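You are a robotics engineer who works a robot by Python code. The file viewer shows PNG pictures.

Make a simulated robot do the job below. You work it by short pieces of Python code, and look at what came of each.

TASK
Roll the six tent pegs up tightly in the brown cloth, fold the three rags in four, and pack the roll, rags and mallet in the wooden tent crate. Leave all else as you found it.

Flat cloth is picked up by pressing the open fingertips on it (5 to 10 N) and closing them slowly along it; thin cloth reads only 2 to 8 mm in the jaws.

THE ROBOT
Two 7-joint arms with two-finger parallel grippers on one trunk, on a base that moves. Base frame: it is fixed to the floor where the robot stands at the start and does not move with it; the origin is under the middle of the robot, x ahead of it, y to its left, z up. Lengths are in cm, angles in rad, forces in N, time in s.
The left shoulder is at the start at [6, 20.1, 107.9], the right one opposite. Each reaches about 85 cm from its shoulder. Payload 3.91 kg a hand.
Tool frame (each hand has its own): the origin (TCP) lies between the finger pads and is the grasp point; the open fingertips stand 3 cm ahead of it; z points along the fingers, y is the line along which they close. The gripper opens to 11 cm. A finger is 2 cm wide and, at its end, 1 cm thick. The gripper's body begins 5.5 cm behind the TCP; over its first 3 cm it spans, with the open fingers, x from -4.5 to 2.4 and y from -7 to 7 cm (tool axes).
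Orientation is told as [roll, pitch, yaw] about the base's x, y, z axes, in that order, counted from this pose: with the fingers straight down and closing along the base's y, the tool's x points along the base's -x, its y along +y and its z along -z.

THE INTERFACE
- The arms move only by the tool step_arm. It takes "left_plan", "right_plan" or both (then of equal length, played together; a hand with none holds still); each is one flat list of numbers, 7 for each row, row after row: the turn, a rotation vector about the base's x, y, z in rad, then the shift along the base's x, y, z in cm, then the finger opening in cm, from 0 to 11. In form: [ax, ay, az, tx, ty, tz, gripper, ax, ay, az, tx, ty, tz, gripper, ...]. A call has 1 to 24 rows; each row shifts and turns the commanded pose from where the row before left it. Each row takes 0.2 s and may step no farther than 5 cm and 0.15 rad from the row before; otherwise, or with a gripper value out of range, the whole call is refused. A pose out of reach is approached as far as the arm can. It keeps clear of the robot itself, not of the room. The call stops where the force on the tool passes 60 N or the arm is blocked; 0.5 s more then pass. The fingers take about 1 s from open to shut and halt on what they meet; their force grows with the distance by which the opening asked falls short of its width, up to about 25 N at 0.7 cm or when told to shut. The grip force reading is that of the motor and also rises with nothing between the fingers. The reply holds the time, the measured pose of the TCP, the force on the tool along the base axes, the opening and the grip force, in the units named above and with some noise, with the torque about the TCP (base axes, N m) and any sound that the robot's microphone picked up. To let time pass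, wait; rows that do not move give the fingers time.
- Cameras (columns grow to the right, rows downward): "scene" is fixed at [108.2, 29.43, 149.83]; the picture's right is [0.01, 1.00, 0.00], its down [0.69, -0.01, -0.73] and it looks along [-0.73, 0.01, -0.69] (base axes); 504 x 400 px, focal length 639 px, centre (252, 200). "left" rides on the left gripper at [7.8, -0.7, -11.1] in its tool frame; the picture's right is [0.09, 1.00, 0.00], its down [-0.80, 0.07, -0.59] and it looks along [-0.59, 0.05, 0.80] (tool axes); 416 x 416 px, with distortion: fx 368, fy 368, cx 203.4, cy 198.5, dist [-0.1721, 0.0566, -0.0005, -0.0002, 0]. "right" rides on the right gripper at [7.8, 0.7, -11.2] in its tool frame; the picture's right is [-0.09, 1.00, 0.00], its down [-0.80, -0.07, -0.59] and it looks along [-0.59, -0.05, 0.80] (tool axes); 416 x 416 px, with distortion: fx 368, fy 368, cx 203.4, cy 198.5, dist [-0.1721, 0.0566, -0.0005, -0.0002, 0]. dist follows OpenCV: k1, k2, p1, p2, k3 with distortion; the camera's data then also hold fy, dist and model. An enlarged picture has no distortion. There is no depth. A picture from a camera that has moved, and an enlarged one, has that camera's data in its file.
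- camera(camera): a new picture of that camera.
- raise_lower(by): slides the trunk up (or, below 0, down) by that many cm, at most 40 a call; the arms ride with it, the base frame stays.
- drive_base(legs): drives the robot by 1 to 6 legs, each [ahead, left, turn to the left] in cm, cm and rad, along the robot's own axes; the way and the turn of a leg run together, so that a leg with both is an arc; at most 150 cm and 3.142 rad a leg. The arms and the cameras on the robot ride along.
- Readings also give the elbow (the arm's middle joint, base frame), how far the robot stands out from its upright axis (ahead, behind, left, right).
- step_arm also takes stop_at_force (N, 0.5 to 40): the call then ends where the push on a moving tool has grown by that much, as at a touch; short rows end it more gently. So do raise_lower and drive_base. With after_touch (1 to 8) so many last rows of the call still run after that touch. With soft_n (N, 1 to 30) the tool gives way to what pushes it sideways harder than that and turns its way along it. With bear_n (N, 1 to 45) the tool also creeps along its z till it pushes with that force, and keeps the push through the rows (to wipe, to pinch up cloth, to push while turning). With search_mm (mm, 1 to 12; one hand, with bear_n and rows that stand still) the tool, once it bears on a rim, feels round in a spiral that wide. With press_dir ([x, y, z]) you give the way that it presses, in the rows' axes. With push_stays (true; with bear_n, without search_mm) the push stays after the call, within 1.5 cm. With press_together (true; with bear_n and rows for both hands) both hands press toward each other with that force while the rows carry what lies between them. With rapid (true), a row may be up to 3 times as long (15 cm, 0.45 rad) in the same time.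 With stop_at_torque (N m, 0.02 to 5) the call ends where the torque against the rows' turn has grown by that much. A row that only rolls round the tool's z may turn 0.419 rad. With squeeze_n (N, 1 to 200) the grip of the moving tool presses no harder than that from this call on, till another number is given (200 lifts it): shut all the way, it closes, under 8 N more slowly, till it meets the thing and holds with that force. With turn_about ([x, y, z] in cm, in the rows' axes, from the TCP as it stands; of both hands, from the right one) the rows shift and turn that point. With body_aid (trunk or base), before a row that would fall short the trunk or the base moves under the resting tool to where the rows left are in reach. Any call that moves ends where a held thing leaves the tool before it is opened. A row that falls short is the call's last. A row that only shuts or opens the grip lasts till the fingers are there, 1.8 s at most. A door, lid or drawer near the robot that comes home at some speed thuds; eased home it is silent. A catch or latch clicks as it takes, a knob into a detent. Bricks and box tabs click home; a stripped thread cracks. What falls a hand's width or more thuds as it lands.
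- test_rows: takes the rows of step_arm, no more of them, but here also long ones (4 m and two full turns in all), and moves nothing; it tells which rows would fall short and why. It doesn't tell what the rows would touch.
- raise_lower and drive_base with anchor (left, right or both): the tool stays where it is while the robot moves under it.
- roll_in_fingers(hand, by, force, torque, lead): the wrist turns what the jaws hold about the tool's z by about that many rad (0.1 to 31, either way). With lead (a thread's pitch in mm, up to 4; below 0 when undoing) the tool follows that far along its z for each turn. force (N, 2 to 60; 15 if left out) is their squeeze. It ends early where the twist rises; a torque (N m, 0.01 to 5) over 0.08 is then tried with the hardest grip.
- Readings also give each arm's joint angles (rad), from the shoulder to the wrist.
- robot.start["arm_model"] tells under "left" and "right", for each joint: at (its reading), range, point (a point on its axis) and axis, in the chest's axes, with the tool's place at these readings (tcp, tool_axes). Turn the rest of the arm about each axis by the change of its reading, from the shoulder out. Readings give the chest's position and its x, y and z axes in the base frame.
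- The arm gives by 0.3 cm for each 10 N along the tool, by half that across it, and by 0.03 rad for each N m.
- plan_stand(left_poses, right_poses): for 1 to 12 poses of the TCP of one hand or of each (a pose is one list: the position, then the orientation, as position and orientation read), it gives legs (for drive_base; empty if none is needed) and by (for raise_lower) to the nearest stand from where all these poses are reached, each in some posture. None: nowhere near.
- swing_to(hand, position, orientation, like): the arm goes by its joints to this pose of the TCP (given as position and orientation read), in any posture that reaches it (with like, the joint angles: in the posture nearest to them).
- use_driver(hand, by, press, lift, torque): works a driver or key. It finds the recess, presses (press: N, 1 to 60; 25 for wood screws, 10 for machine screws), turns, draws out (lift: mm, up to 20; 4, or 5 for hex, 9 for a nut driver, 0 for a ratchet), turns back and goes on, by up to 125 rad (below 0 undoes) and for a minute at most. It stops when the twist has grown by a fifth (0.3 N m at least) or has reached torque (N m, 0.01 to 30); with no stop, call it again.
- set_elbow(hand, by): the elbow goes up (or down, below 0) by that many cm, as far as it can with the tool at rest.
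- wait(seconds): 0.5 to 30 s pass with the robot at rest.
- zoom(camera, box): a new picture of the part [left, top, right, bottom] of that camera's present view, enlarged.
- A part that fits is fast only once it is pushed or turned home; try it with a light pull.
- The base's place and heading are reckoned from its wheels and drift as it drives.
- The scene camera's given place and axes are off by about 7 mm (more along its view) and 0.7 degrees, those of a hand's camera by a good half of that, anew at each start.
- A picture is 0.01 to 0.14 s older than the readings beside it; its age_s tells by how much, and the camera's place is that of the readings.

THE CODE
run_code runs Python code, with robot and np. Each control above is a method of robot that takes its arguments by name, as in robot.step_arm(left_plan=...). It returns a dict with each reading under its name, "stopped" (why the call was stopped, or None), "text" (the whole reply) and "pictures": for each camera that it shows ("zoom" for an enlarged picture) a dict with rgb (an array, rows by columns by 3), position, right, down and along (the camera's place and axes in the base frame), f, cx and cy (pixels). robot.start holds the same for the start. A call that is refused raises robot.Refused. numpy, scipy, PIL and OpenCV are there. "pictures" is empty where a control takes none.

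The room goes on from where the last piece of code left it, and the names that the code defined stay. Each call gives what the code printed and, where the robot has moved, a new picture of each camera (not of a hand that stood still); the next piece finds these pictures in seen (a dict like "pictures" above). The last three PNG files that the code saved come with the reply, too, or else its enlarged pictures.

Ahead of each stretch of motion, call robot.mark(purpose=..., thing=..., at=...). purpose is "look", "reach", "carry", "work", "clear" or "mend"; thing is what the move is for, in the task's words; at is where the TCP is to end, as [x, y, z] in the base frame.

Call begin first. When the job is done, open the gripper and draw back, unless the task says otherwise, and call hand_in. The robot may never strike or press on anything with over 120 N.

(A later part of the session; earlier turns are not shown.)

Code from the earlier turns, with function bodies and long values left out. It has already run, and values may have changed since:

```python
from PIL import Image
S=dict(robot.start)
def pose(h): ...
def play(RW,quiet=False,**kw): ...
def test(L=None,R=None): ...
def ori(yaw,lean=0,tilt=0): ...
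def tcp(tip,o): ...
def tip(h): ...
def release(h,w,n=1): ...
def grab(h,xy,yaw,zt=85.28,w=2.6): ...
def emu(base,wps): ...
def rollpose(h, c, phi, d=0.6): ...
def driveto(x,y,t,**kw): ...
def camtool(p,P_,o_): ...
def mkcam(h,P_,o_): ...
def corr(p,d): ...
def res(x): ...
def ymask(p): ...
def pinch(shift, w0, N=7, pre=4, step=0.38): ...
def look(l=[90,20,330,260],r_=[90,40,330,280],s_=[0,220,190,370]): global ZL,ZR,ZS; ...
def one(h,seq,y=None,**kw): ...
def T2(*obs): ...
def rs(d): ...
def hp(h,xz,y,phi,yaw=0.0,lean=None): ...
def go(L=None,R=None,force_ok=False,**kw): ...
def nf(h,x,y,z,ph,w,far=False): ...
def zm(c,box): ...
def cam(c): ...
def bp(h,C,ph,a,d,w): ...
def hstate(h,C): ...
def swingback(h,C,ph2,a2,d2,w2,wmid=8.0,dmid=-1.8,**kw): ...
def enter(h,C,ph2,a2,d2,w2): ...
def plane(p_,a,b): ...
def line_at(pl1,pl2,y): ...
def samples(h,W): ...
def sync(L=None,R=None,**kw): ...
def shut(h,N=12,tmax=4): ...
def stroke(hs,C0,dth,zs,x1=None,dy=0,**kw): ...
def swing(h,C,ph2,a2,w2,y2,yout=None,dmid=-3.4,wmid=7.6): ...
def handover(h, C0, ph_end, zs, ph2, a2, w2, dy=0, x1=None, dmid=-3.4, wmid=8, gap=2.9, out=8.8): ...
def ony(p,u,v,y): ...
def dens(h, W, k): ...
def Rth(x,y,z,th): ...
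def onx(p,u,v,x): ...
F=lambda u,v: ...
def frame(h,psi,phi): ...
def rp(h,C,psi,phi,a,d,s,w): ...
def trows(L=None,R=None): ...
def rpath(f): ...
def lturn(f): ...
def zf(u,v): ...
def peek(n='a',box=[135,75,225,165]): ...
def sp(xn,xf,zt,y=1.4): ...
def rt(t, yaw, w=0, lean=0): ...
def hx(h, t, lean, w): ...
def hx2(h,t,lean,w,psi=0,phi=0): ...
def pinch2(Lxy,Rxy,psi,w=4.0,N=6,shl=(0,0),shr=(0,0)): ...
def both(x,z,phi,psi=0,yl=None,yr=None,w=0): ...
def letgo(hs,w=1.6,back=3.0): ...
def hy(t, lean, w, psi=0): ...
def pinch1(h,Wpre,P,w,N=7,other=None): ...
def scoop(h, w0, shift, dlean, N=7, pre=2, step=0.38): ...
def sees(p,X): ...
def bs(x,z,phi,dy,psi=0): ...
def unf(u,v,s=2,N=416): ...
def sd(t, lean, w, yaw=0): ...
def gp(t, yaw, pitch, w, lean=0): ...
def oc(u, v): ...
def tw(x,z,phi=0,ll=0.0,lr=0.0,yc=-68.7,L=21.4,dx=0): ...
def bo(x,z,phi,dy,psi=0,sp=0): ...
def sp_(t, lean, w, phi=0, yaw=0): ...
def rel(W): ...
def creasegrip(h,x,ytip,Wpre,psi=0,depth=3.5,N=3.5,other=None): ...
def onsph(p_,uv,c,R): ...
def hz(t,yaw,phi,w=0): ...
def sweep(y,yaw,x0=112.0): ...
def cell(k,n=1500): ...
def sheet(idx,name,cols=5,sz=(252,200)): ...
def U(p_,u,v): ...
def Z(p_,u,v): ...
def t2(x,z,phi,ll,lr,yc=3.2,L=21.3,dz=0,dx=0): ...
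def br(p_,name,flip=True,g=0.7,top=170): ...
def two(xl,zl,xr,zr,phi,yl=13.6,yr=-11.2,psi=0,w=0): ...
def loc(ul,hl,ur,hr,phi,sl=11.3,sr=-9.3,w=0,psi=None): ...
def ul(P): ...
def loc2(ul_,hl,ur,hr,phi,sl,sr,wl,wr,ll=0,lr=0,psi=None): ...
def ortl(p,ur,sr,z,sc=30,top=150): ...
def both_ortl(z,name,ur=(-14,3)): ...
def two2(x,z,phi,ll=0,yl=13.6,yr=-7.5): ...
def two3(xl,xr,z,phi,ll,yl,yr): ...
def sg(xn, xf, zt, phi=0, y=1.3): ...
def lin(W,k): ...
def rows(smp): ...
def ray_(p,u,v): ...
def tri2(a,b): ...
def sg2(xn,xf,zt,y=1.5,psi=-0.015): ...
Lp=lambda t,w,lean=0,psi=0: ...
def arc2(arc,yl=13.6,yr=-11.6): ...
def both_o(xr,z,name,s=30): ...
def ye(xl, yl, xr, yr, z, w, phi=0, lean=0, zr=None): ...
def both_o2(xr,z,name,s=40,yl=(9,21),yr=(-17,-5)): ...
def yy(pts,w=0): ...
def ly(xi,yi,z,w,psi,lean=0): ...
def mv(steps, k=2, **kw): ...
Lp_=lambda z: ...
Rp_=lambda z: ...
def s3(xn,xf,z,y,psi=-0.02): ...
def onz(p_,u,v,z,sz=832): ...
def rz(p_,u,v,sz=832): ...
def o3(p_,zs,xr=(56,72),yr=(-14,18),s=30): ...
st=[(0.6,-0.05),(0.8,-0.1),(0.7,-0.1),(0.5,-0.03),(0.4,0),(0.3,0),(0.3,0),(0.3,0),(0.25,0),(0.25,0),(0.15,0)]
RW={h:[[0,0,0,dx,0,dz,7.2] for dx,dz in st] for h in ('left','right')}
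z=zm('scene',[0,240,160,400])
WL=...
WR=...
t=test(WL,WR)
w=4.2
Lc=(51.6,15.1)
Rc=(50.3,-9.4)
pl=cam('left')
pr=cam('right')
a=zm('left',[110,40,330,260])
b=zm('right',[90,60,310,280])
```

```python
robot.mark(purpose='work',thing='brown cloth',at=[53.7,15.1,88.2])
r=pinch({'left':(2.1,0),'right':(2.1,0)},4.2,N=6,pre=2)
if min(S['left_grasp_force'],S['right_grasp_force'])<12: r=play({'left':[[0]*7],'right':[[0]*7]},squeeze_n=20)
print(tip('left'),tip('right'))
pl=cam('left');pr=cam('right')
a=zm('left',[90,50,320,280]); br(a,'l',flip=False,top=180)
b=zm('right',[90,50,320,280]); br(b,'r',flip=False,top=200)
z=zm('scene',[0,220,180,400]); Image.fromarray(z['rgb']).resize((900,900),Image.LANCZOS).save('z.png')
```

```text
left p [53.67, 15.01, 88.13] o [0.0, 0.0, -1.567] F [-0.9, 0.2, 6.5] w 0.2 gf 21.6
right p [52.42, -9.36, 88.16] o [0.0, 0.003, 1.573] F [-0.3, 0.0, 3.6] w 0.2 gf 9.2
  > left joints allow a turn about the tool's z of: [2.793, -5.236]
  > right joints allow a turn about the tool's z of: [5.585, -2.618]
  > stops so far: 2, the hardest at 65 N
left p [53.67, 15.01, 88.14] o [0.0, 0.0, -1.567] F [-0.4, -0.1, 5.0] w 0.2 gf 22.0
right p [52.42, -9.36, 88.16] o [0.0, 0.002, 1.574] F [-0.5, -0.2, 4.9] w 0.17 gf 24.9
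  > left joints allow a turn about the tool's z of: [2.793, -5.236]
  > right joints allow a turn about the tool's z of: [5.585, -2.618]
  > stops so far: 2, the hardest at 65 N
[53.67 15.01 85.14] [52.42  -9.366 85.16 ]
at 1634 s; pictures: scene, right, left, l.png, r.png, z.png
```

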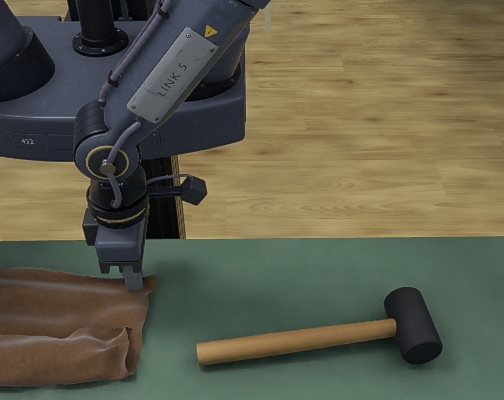

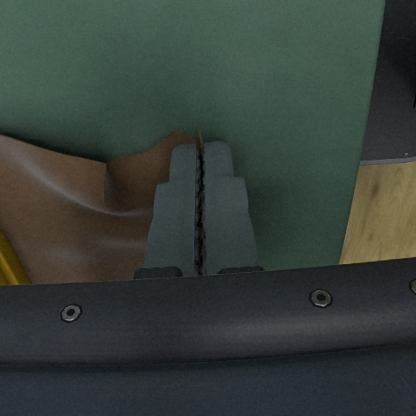

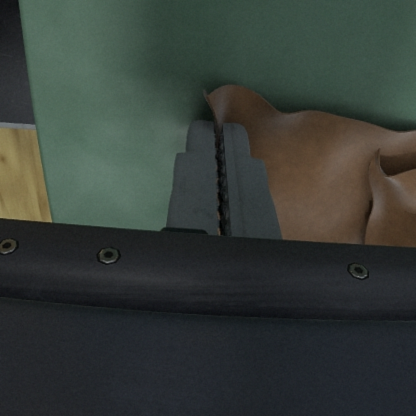

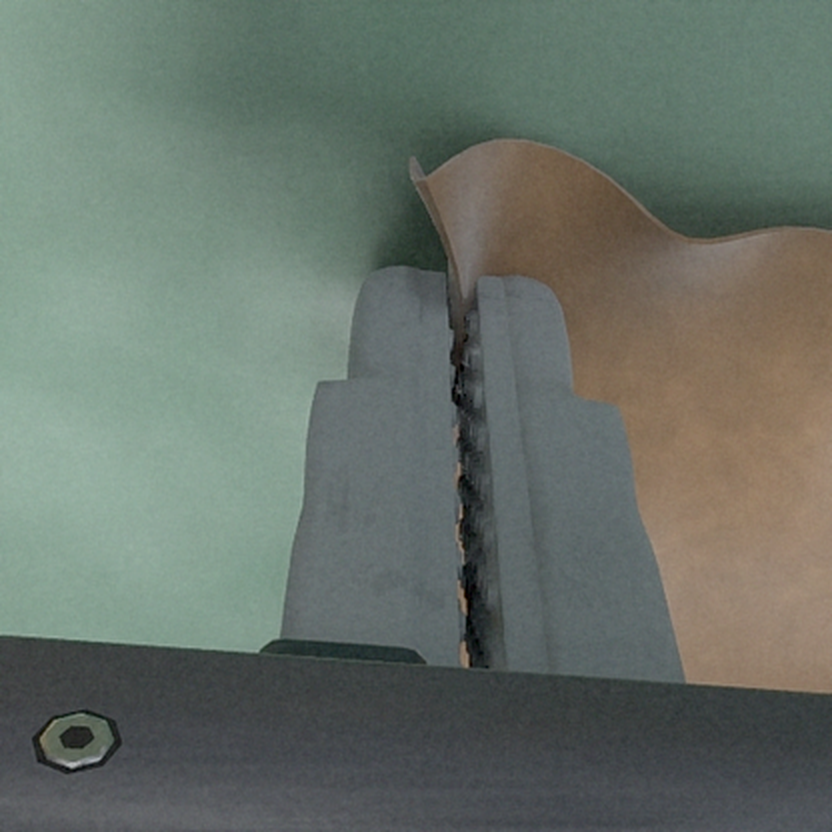

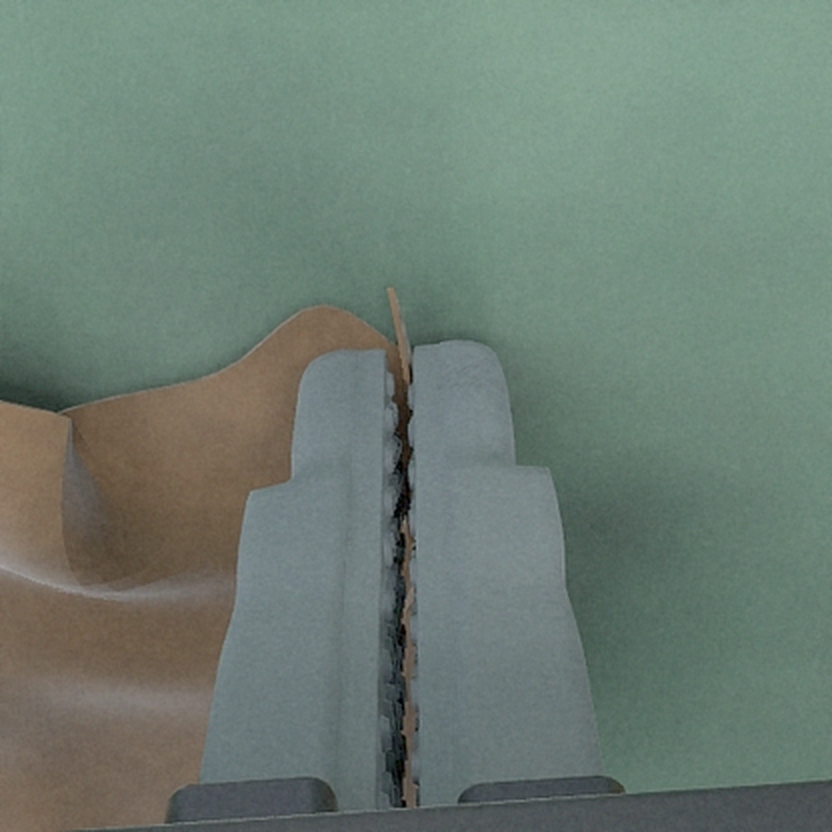

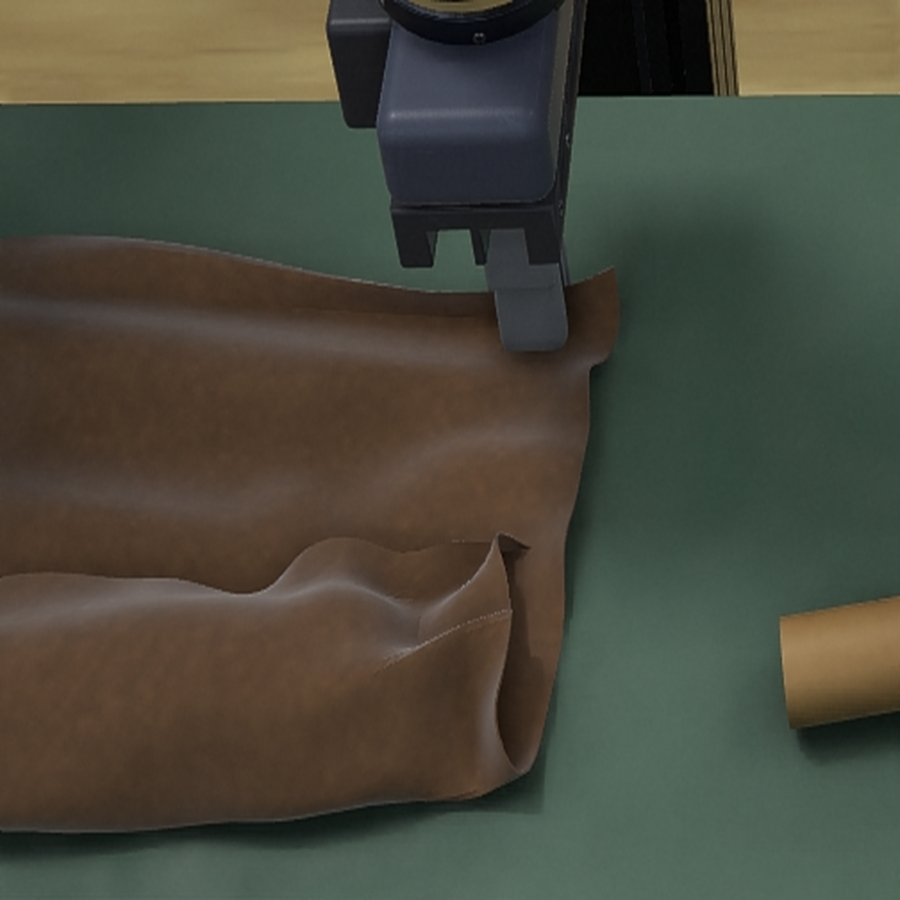

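```python
A=[(53.4,86.3,52.1,86.5,0),(53.8,88.7,52.3,89.3,0),(56.2,92.5,55.1,93.7,0),(60.0,94.9,59.5,96.5,0),(63.3,95.5,63.4,97.2,0.1)]
B=[(67.0,94.5,67.9,96.0,0.3),(69.7,91.8,71.3,92.7,0.45),(70.6,89.4,72.3,89.7,0.55),(70.3,87.0,71.9,86.8,0.55)]
def WW(A,yl=15.0,yr=-9.4):
    WL,WR=[],[]
    for xl,zl,xr,zr,ph in A:
        a,b=two(xl,zl,xr,zr,ph,yl,yr);WL.append(a);WR.append(b)
    return WL,WR
t=test(*WW(A+B))
WL,WR=WW(A)
t=test(WL,WR)
if 'every row is in reach' in t['text']:
    robot.mark(purpose='work',thing='brown cloth',at=[63.6,15,98.5])
    r=play({'left':dens('left',WL,3),'right':dens('right',WR,3)})
    print(tip('left'),tip('right'))
    pl=cam('left');pr=cam('right')
    br(pl,'l',flip=False,top=180);br(pr,'r',flip=False,top=200)
    z=zm('scene',[0,220,180,400]); Image.fromarray(z['rgb']).resize((900,900),Image.LANCZOS).save('z.png')
```

```text
every row is in reach
every row is in reach
left p [63.62, 15.0, 98.29] o [-0.105, 0.0, -1.567] F [0.2, 0.1, 0.1] w 0.2 gf 22.1
right p [63.64, -9.45, 100.04] o [0.094, -0.002, 1.574] F [0.3, 1.2, -1.2] w 0.17 gf 25.5
  > left joints allow a turn about the tool's z of: [2.443, -5.061]
  > right joints allow a turn about the tool's z of: [5.236, -2.269]
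  > stops so far: 2, the hardest at 65 N
[63.306 14.999 95.307] [63.358 -9.445 97.053]
at 1638 s; pictures: scene, right, left, l.png, r.png, z.png
```

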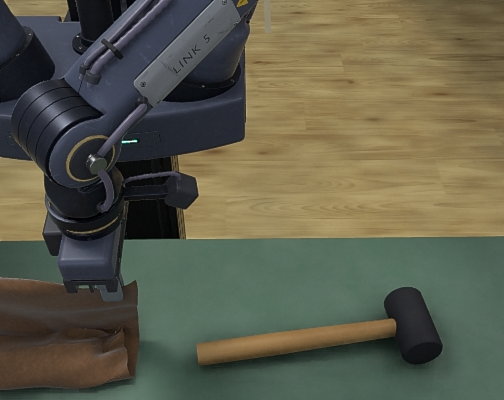

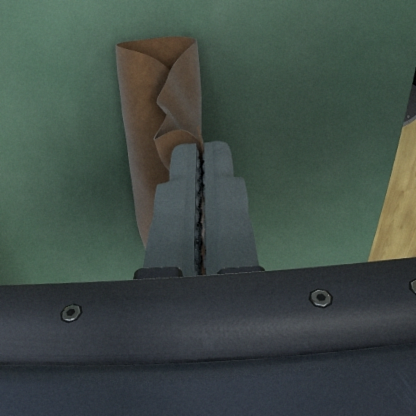

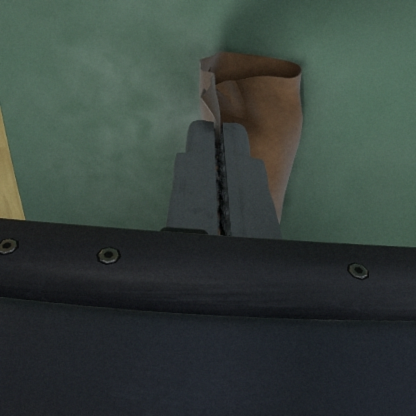

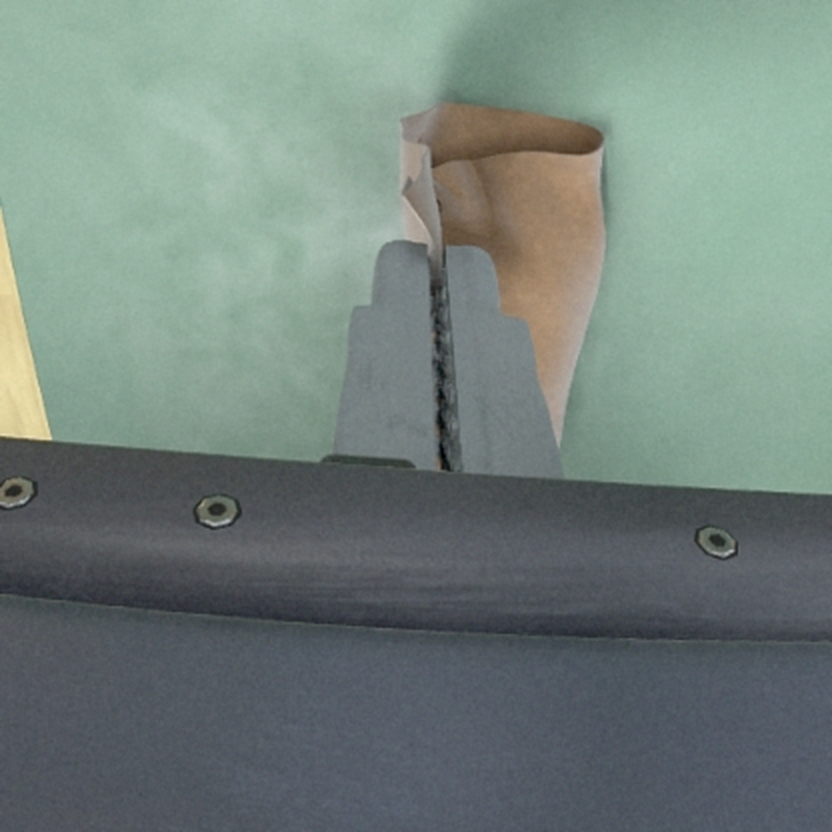

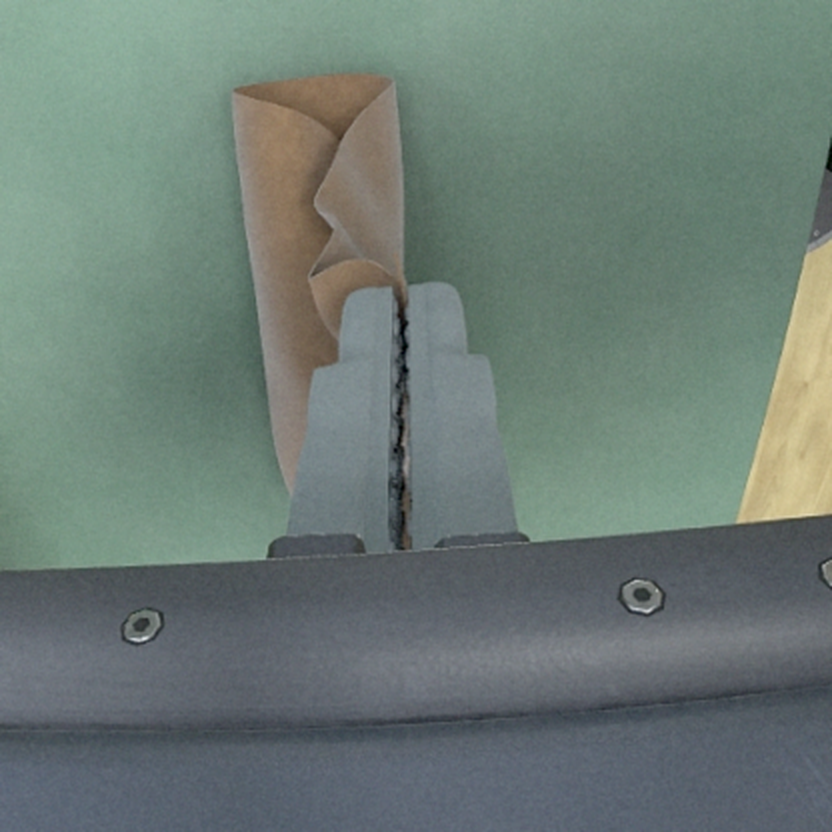

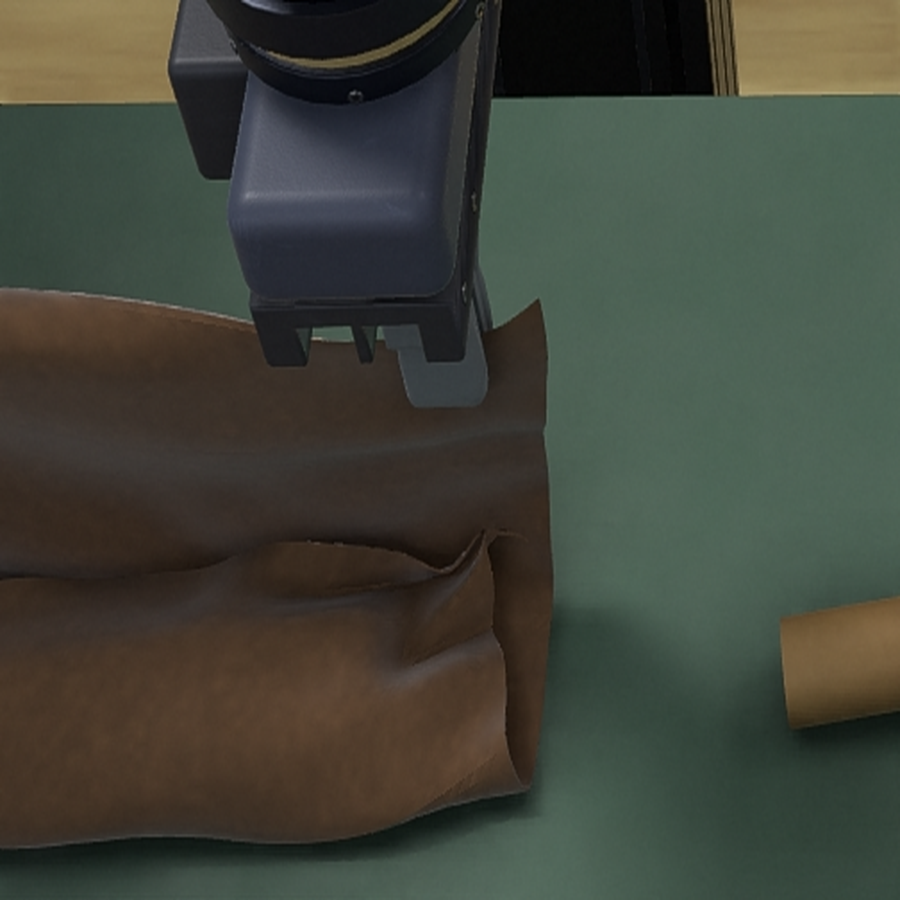

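```python
B=[(65.3,95.2,65.8,96.8,0.2),(67.0,94.3,67.9,95.8,0.3),(69.6,91.7,71.1,92.6,0.45)]
WL,WR=WW(B,14.9,-9.4)
r=play({'left':dens('left',WL,3),'right':dens('right',WR,3)})
print(tip('left'),tip('right'))
pl=cam('left');pr=cam('right')
br(pl,'l',flip=False,top=180);br(pr,'r',flip=False,top=200)
z=zm('scene',[0,220,180,400]); Image.fromarray(z['rgb']).resize((900,900),Image.LANCZOS).save('z.png')
```

```text
left p [70.87, 14.89, 94.46] o [-0.443, 0.003, -1.574] F [-0.9, 0.7, 0.2] w 0.2 gf 22.4
right p [72.49, -9.37, 95.31] o [0.456, 0.009, 1.567] F [0.2, 0.0, -0.5] w 0.17 gf 24.9
  > left joints allow a turn about the tool's z of: [2.094, -4.538]
  > right joints allow a turn about the tool's z of: [4.712, -1.92]
  > stops so far: 2, the hardest at 65 N
[69.584 14.902 91.75 ] [71.169 -9.389 92.617]
at 1641 s; pictures: scene, right, left, l.png, r.png, z.png
```

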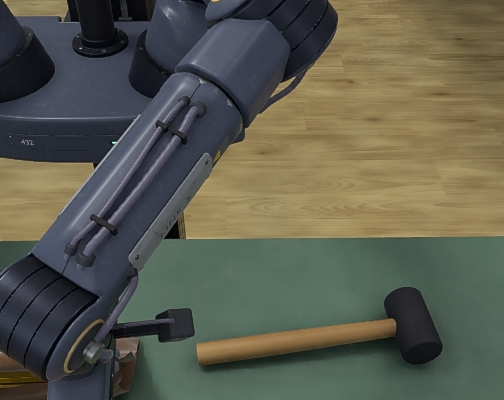

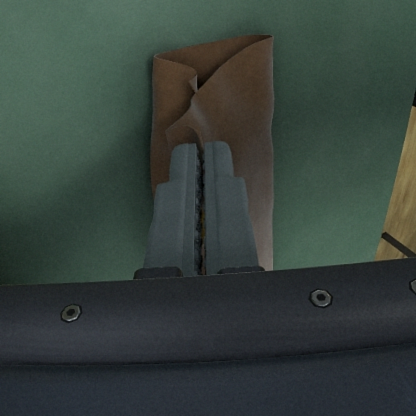

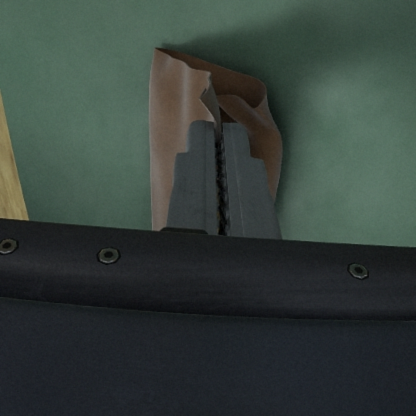

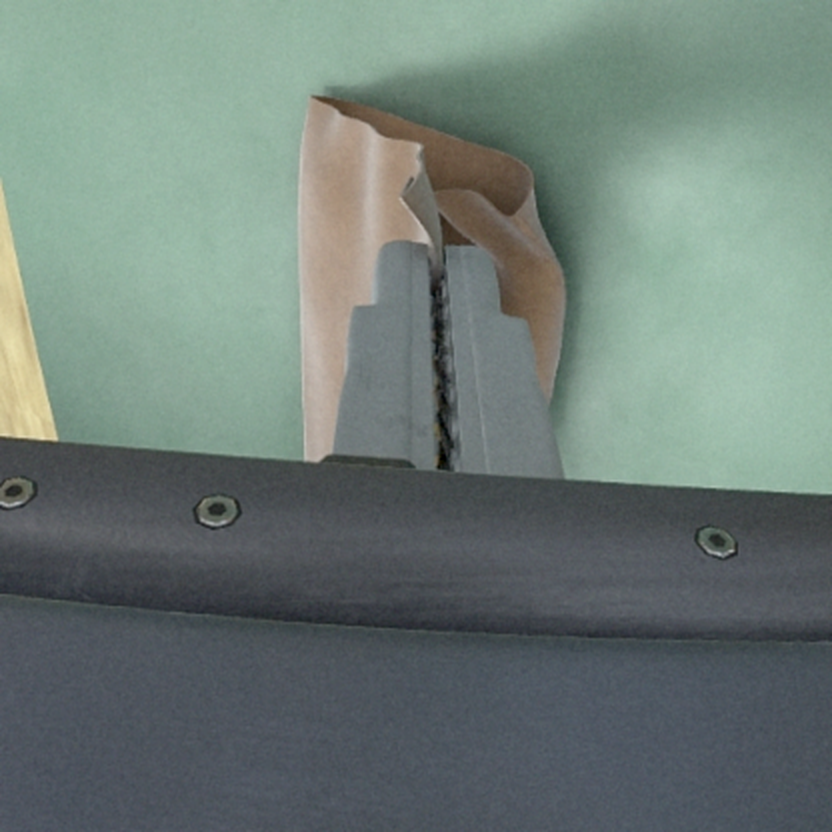

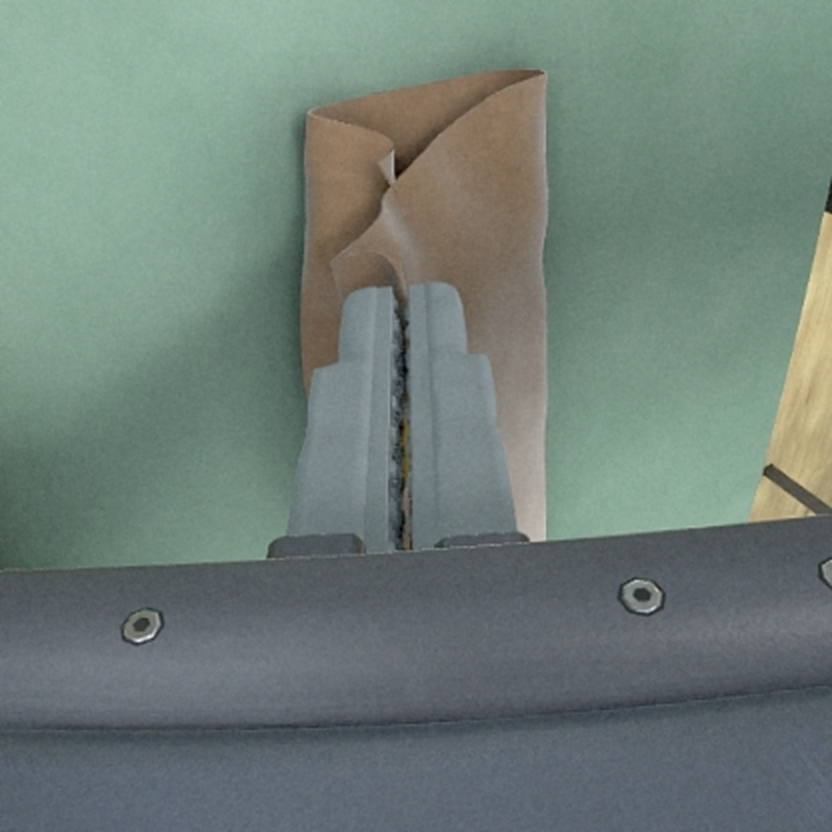

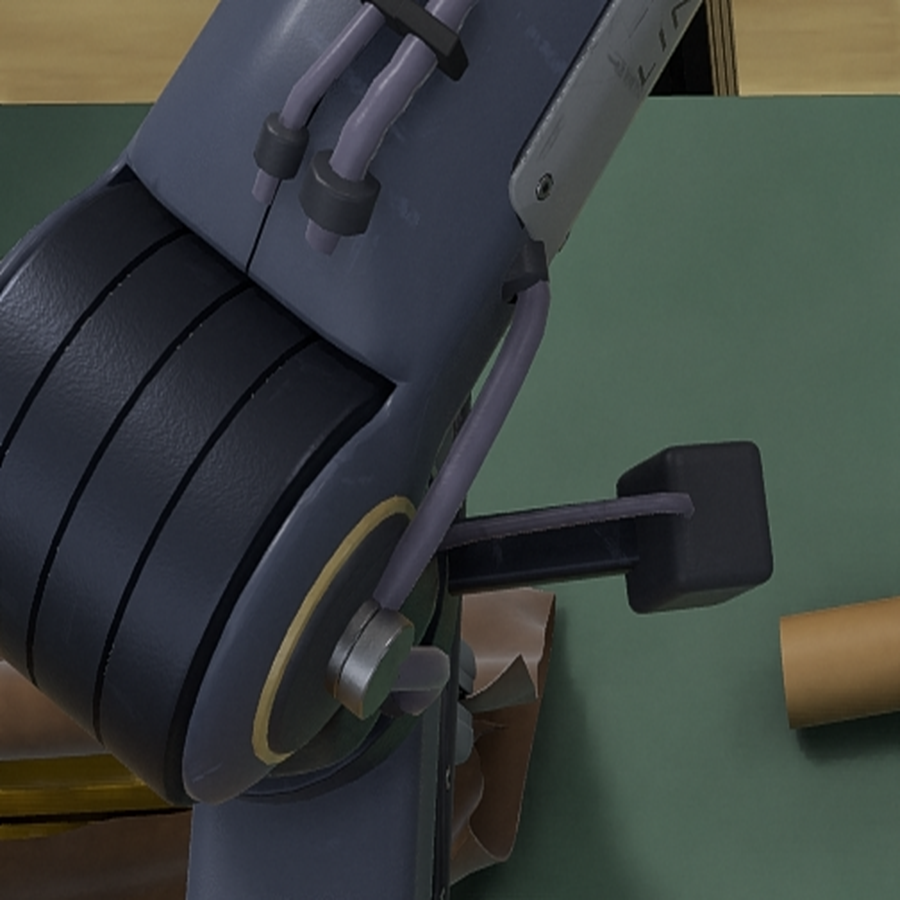

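```python
z=zm('scene',[0,330,90,400]); Image.fromarray((255*np.clip(z['rgb']/110,0,1)**0.7).astype('u1')).resize((1080,857),Image.LANCZOS).save('z.png')
a=zm('left',[135,30,305,200]); br(a,'l',flip=False,top=180)
b=zm('right',[130,20,300,190]); br(b,'r',flip=False,top=190)
```

```text
at 1641 s; pictures: z.png, l.png, r.png
```

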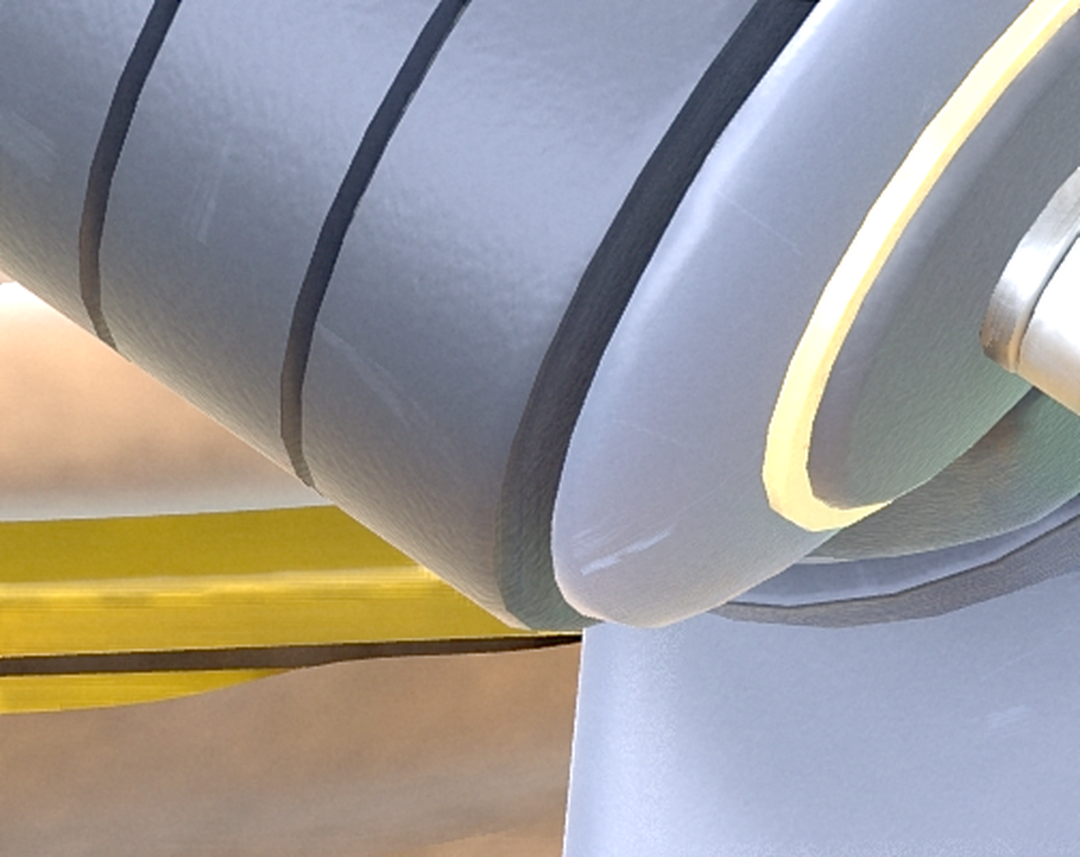

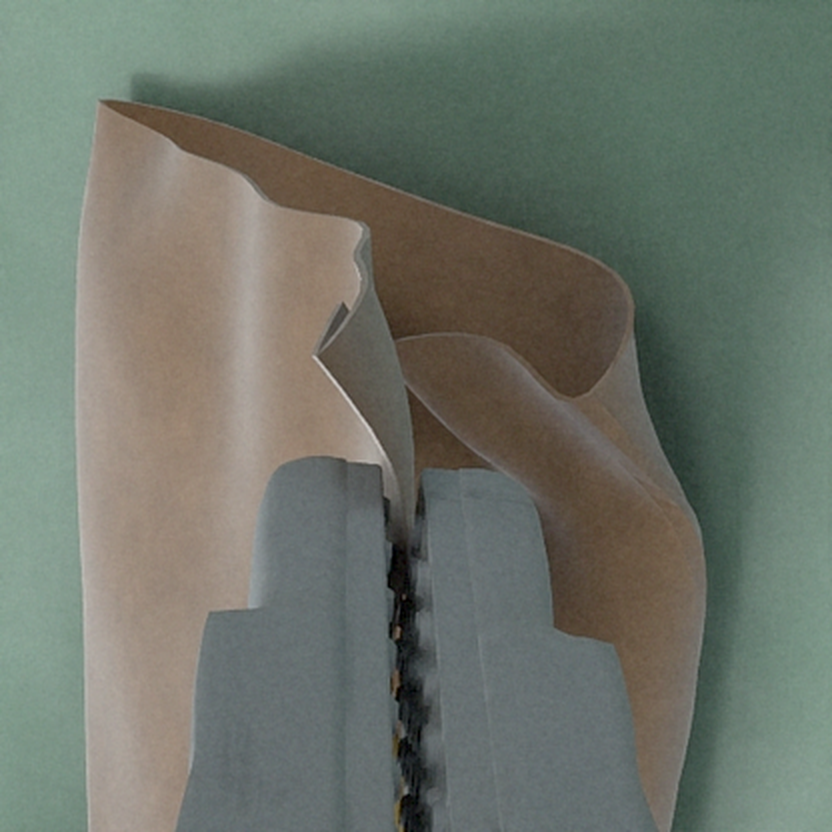

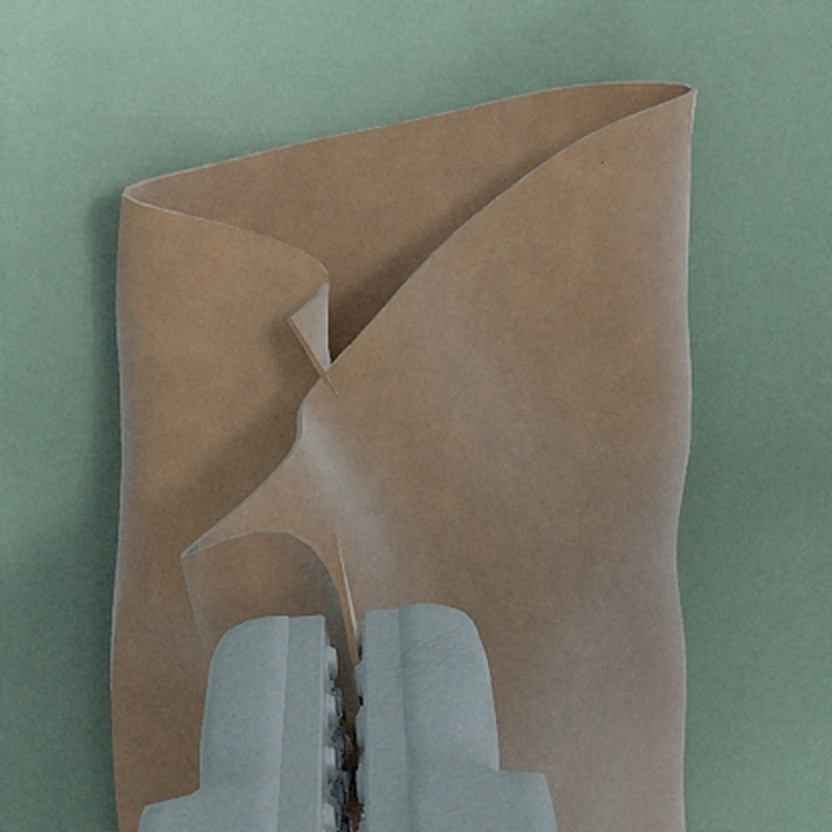

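```python
both_o((58,76),86.0,'o')
im=o3(z,[86.4,87.5],xr=(62,74),yr=(0,14),s=50)
Image.fromarray((255*np.clip(im/110,0,1)**0.7).astype('u1')).save('o2.png')
```

```text
at 1641 s; pictures: o.png, o2.png
```

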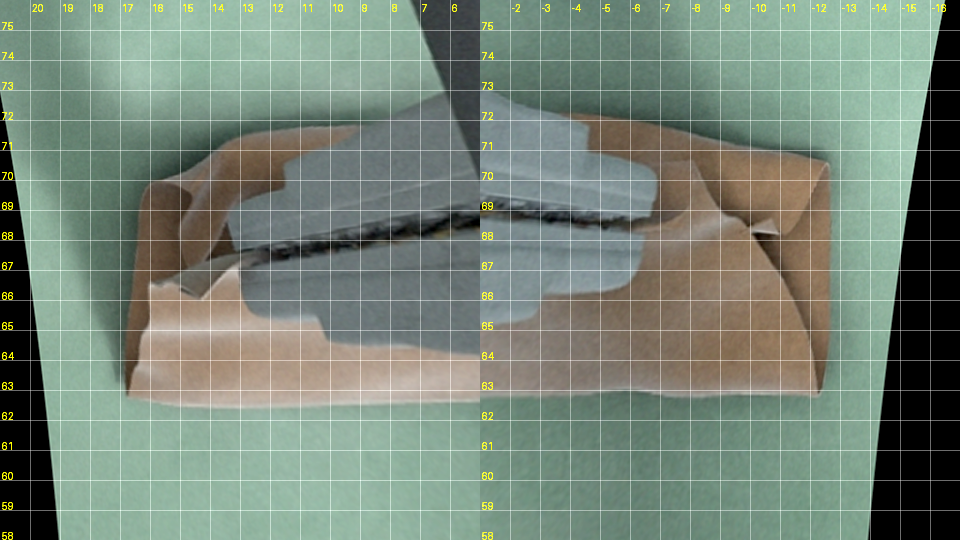

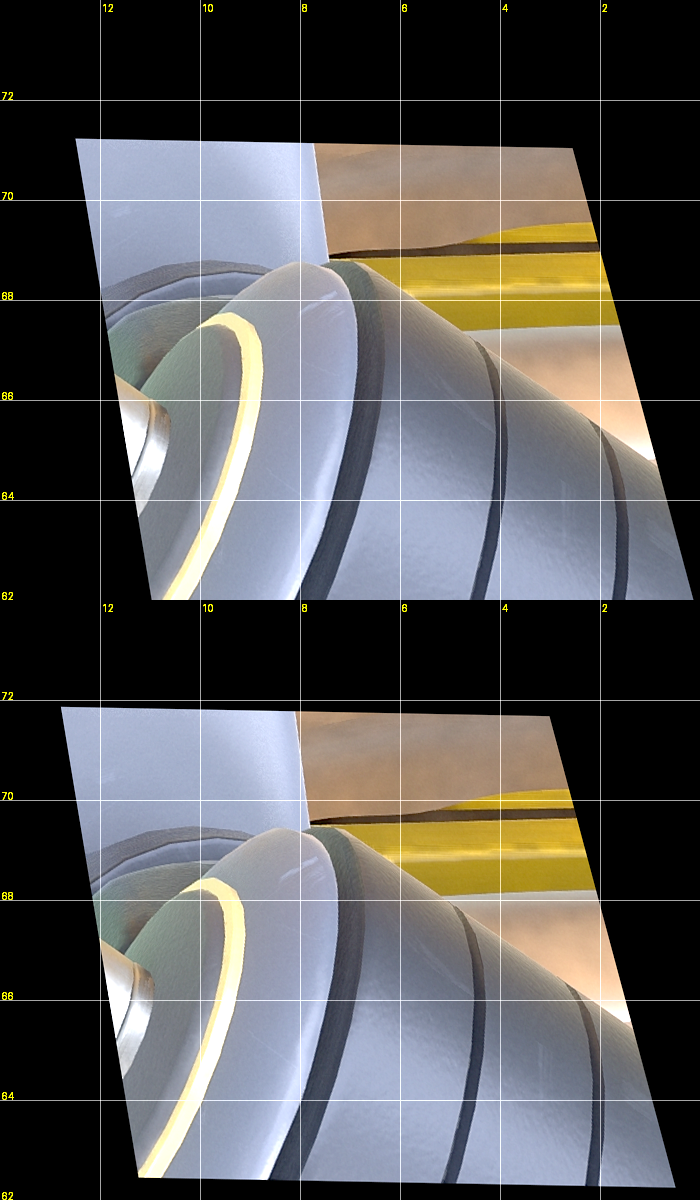

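```python
A=[(67.0,94.0,67.9,95.5,0.3),(63.0,95.0,63.0,96.6,0.1),(59.5,94.3,59.0,95.8,0),(56.0,92.0,55.0,93.0,-0.1),(53.6,88.8,52.3,89.2,-0.2),(52.8,86.3,51.3,86.3,-0.25)]
WL,WR=WW(A,15.0,-9.35)
t=test(WL,WR)
if 'every row is in reach' in t['text']:
    robot.mark(purpose='mend',thing='brown cloth',at=[52.1,15,89.2])
    r=play({'left':dens('left',WL,3),'right':dens('right',WR,3)})
    print(tip('left'),tip('right'))
    pl=cam('left');pr=cam('right')
    br(pl,'l',flip=False,top=180);br(pr,'r',flip=False,top=200)
    z=zm('scene',[0,220,180,400]); Image.fromarray(z['rgb']).resize((900,900),Image.LANCZOS).save('z.png')
```

```text
every row is in reach
left p [52.08, 15.06, 89.18] o [0.248, 0.0, -1.572] F [1.1, 0.3, -0.2] w 0.2 gf 22.0
right p [50.56, -9.28, 89.22] o [-0.251, 0.0, 1.576] F [0.5, 0.2, -0.7] w 0.17 gf 25.1
  > left joints allow a turn about the tool's z of: [4.712, -2.618]
  > right joints allow a turn about the tool's z of: [3.316, -4.363]
  > stops so far: 2, the hardest at 65 N
[52.816 15.059 86.272] [51.305 -9.276 86.314]
at 1646 s; pictures: scene, right, left, l.png, r.png, z.png
```

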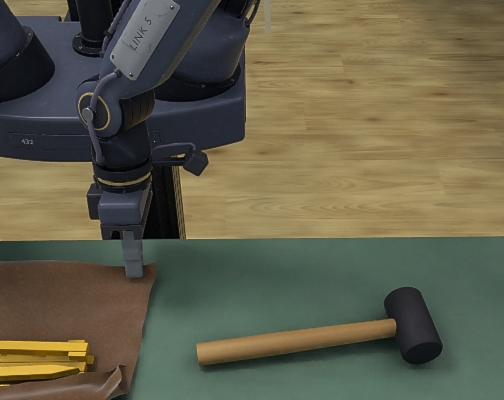

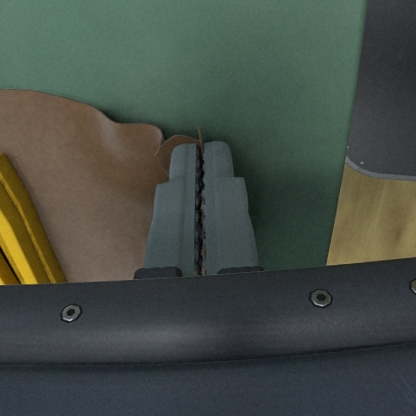

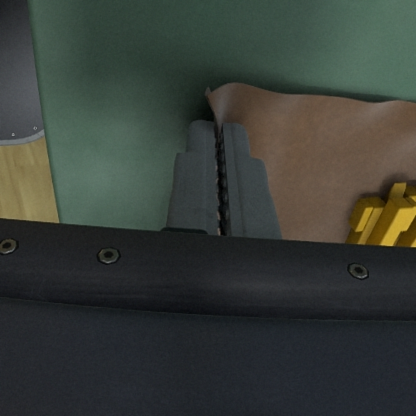

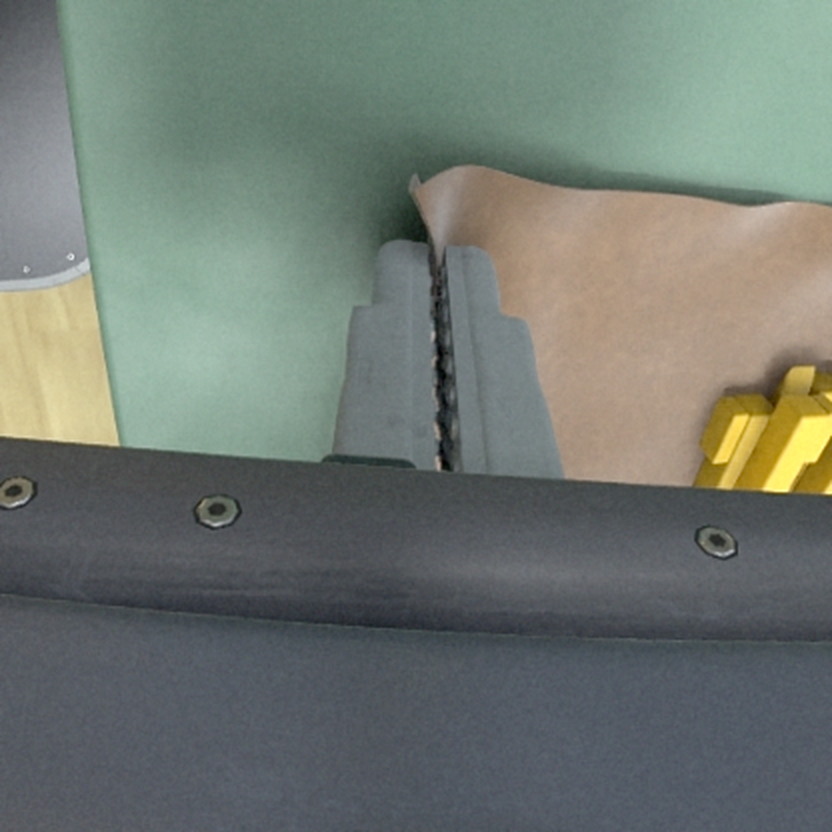

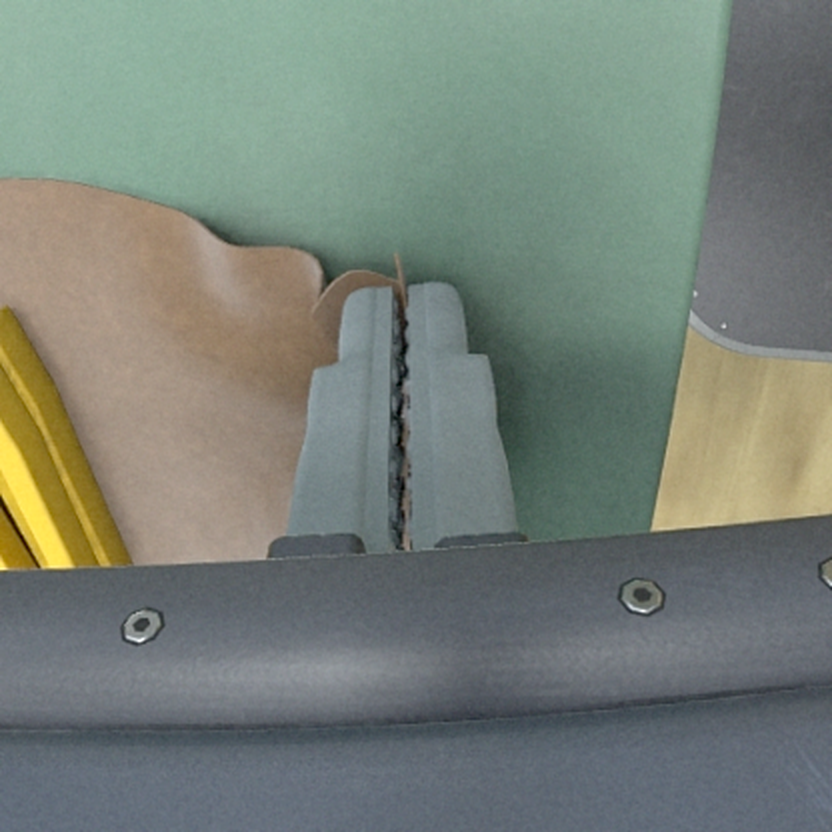

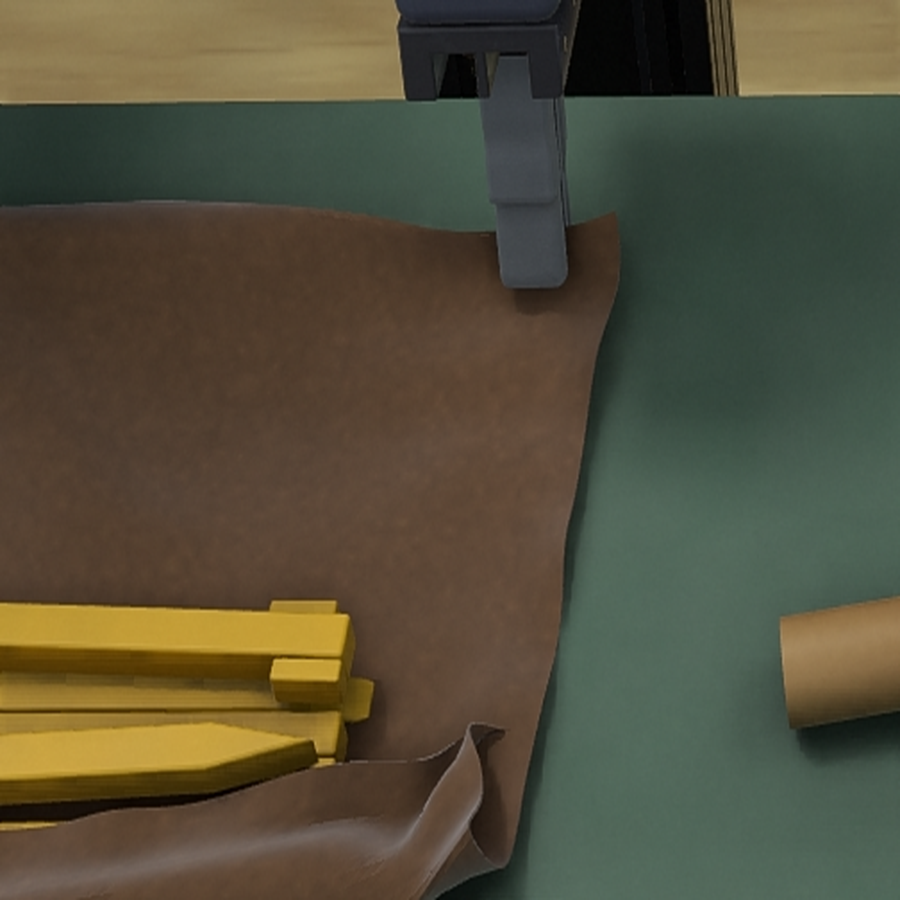

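```python
robot.mark(purpose='mend',thing='brown cloth',at=[68,14,95])
RW={h:[[0,0,0,0,0,0.1,1.2],[0,0,0,-0.3,0,0.15,2.2],[0,0,0,-0.4,0,0.9,2.6],[0,0,0,-0.3,0,1.5,3]] for h in ('left','right')}
r=play(RW,squeeze_n=200,quiet=True);print(r['stopped'])
WL=[hx2('left',(58,14.6,92),0,3.5,0,-0.1),hx2('left',(67,13.8,92.5),0,5)]
WR=[hx2('right',(57,-9.5,92),0,3.5,0,-0.1),hx2('right',(67,-9.8,92.5),0,5)]
go(WL,WR,v=2.5)
pl=cam('left');pr=cam('right')
br(pl,'l',flip=False,top=180);br(pr,'r',flip=False,top=200)
both_o((58,76),86.2,'o')
```

```text
None
left p [66.95, 13.83, 95.47] o [0.002, 0.0, -1.573] F [0.6, 1.2, 0.0] w 4.99 gf 0.0
right p [66.93, -9.78, 95.43] o [-0.002, 0.003, 1.572] F [0.0, -0.1, -0.5] w 4.99 gf 0.1
  > left joints allow a turn about the tool's z of: [2.443, -5.061]
  > right joints allow a turn about the tool's z of: [5.236, -2.269]
  > stops so far: 2, the hardest at 65 N
at 1650 s; pictures: scene, right, left, l.png, r.png, o.png
```

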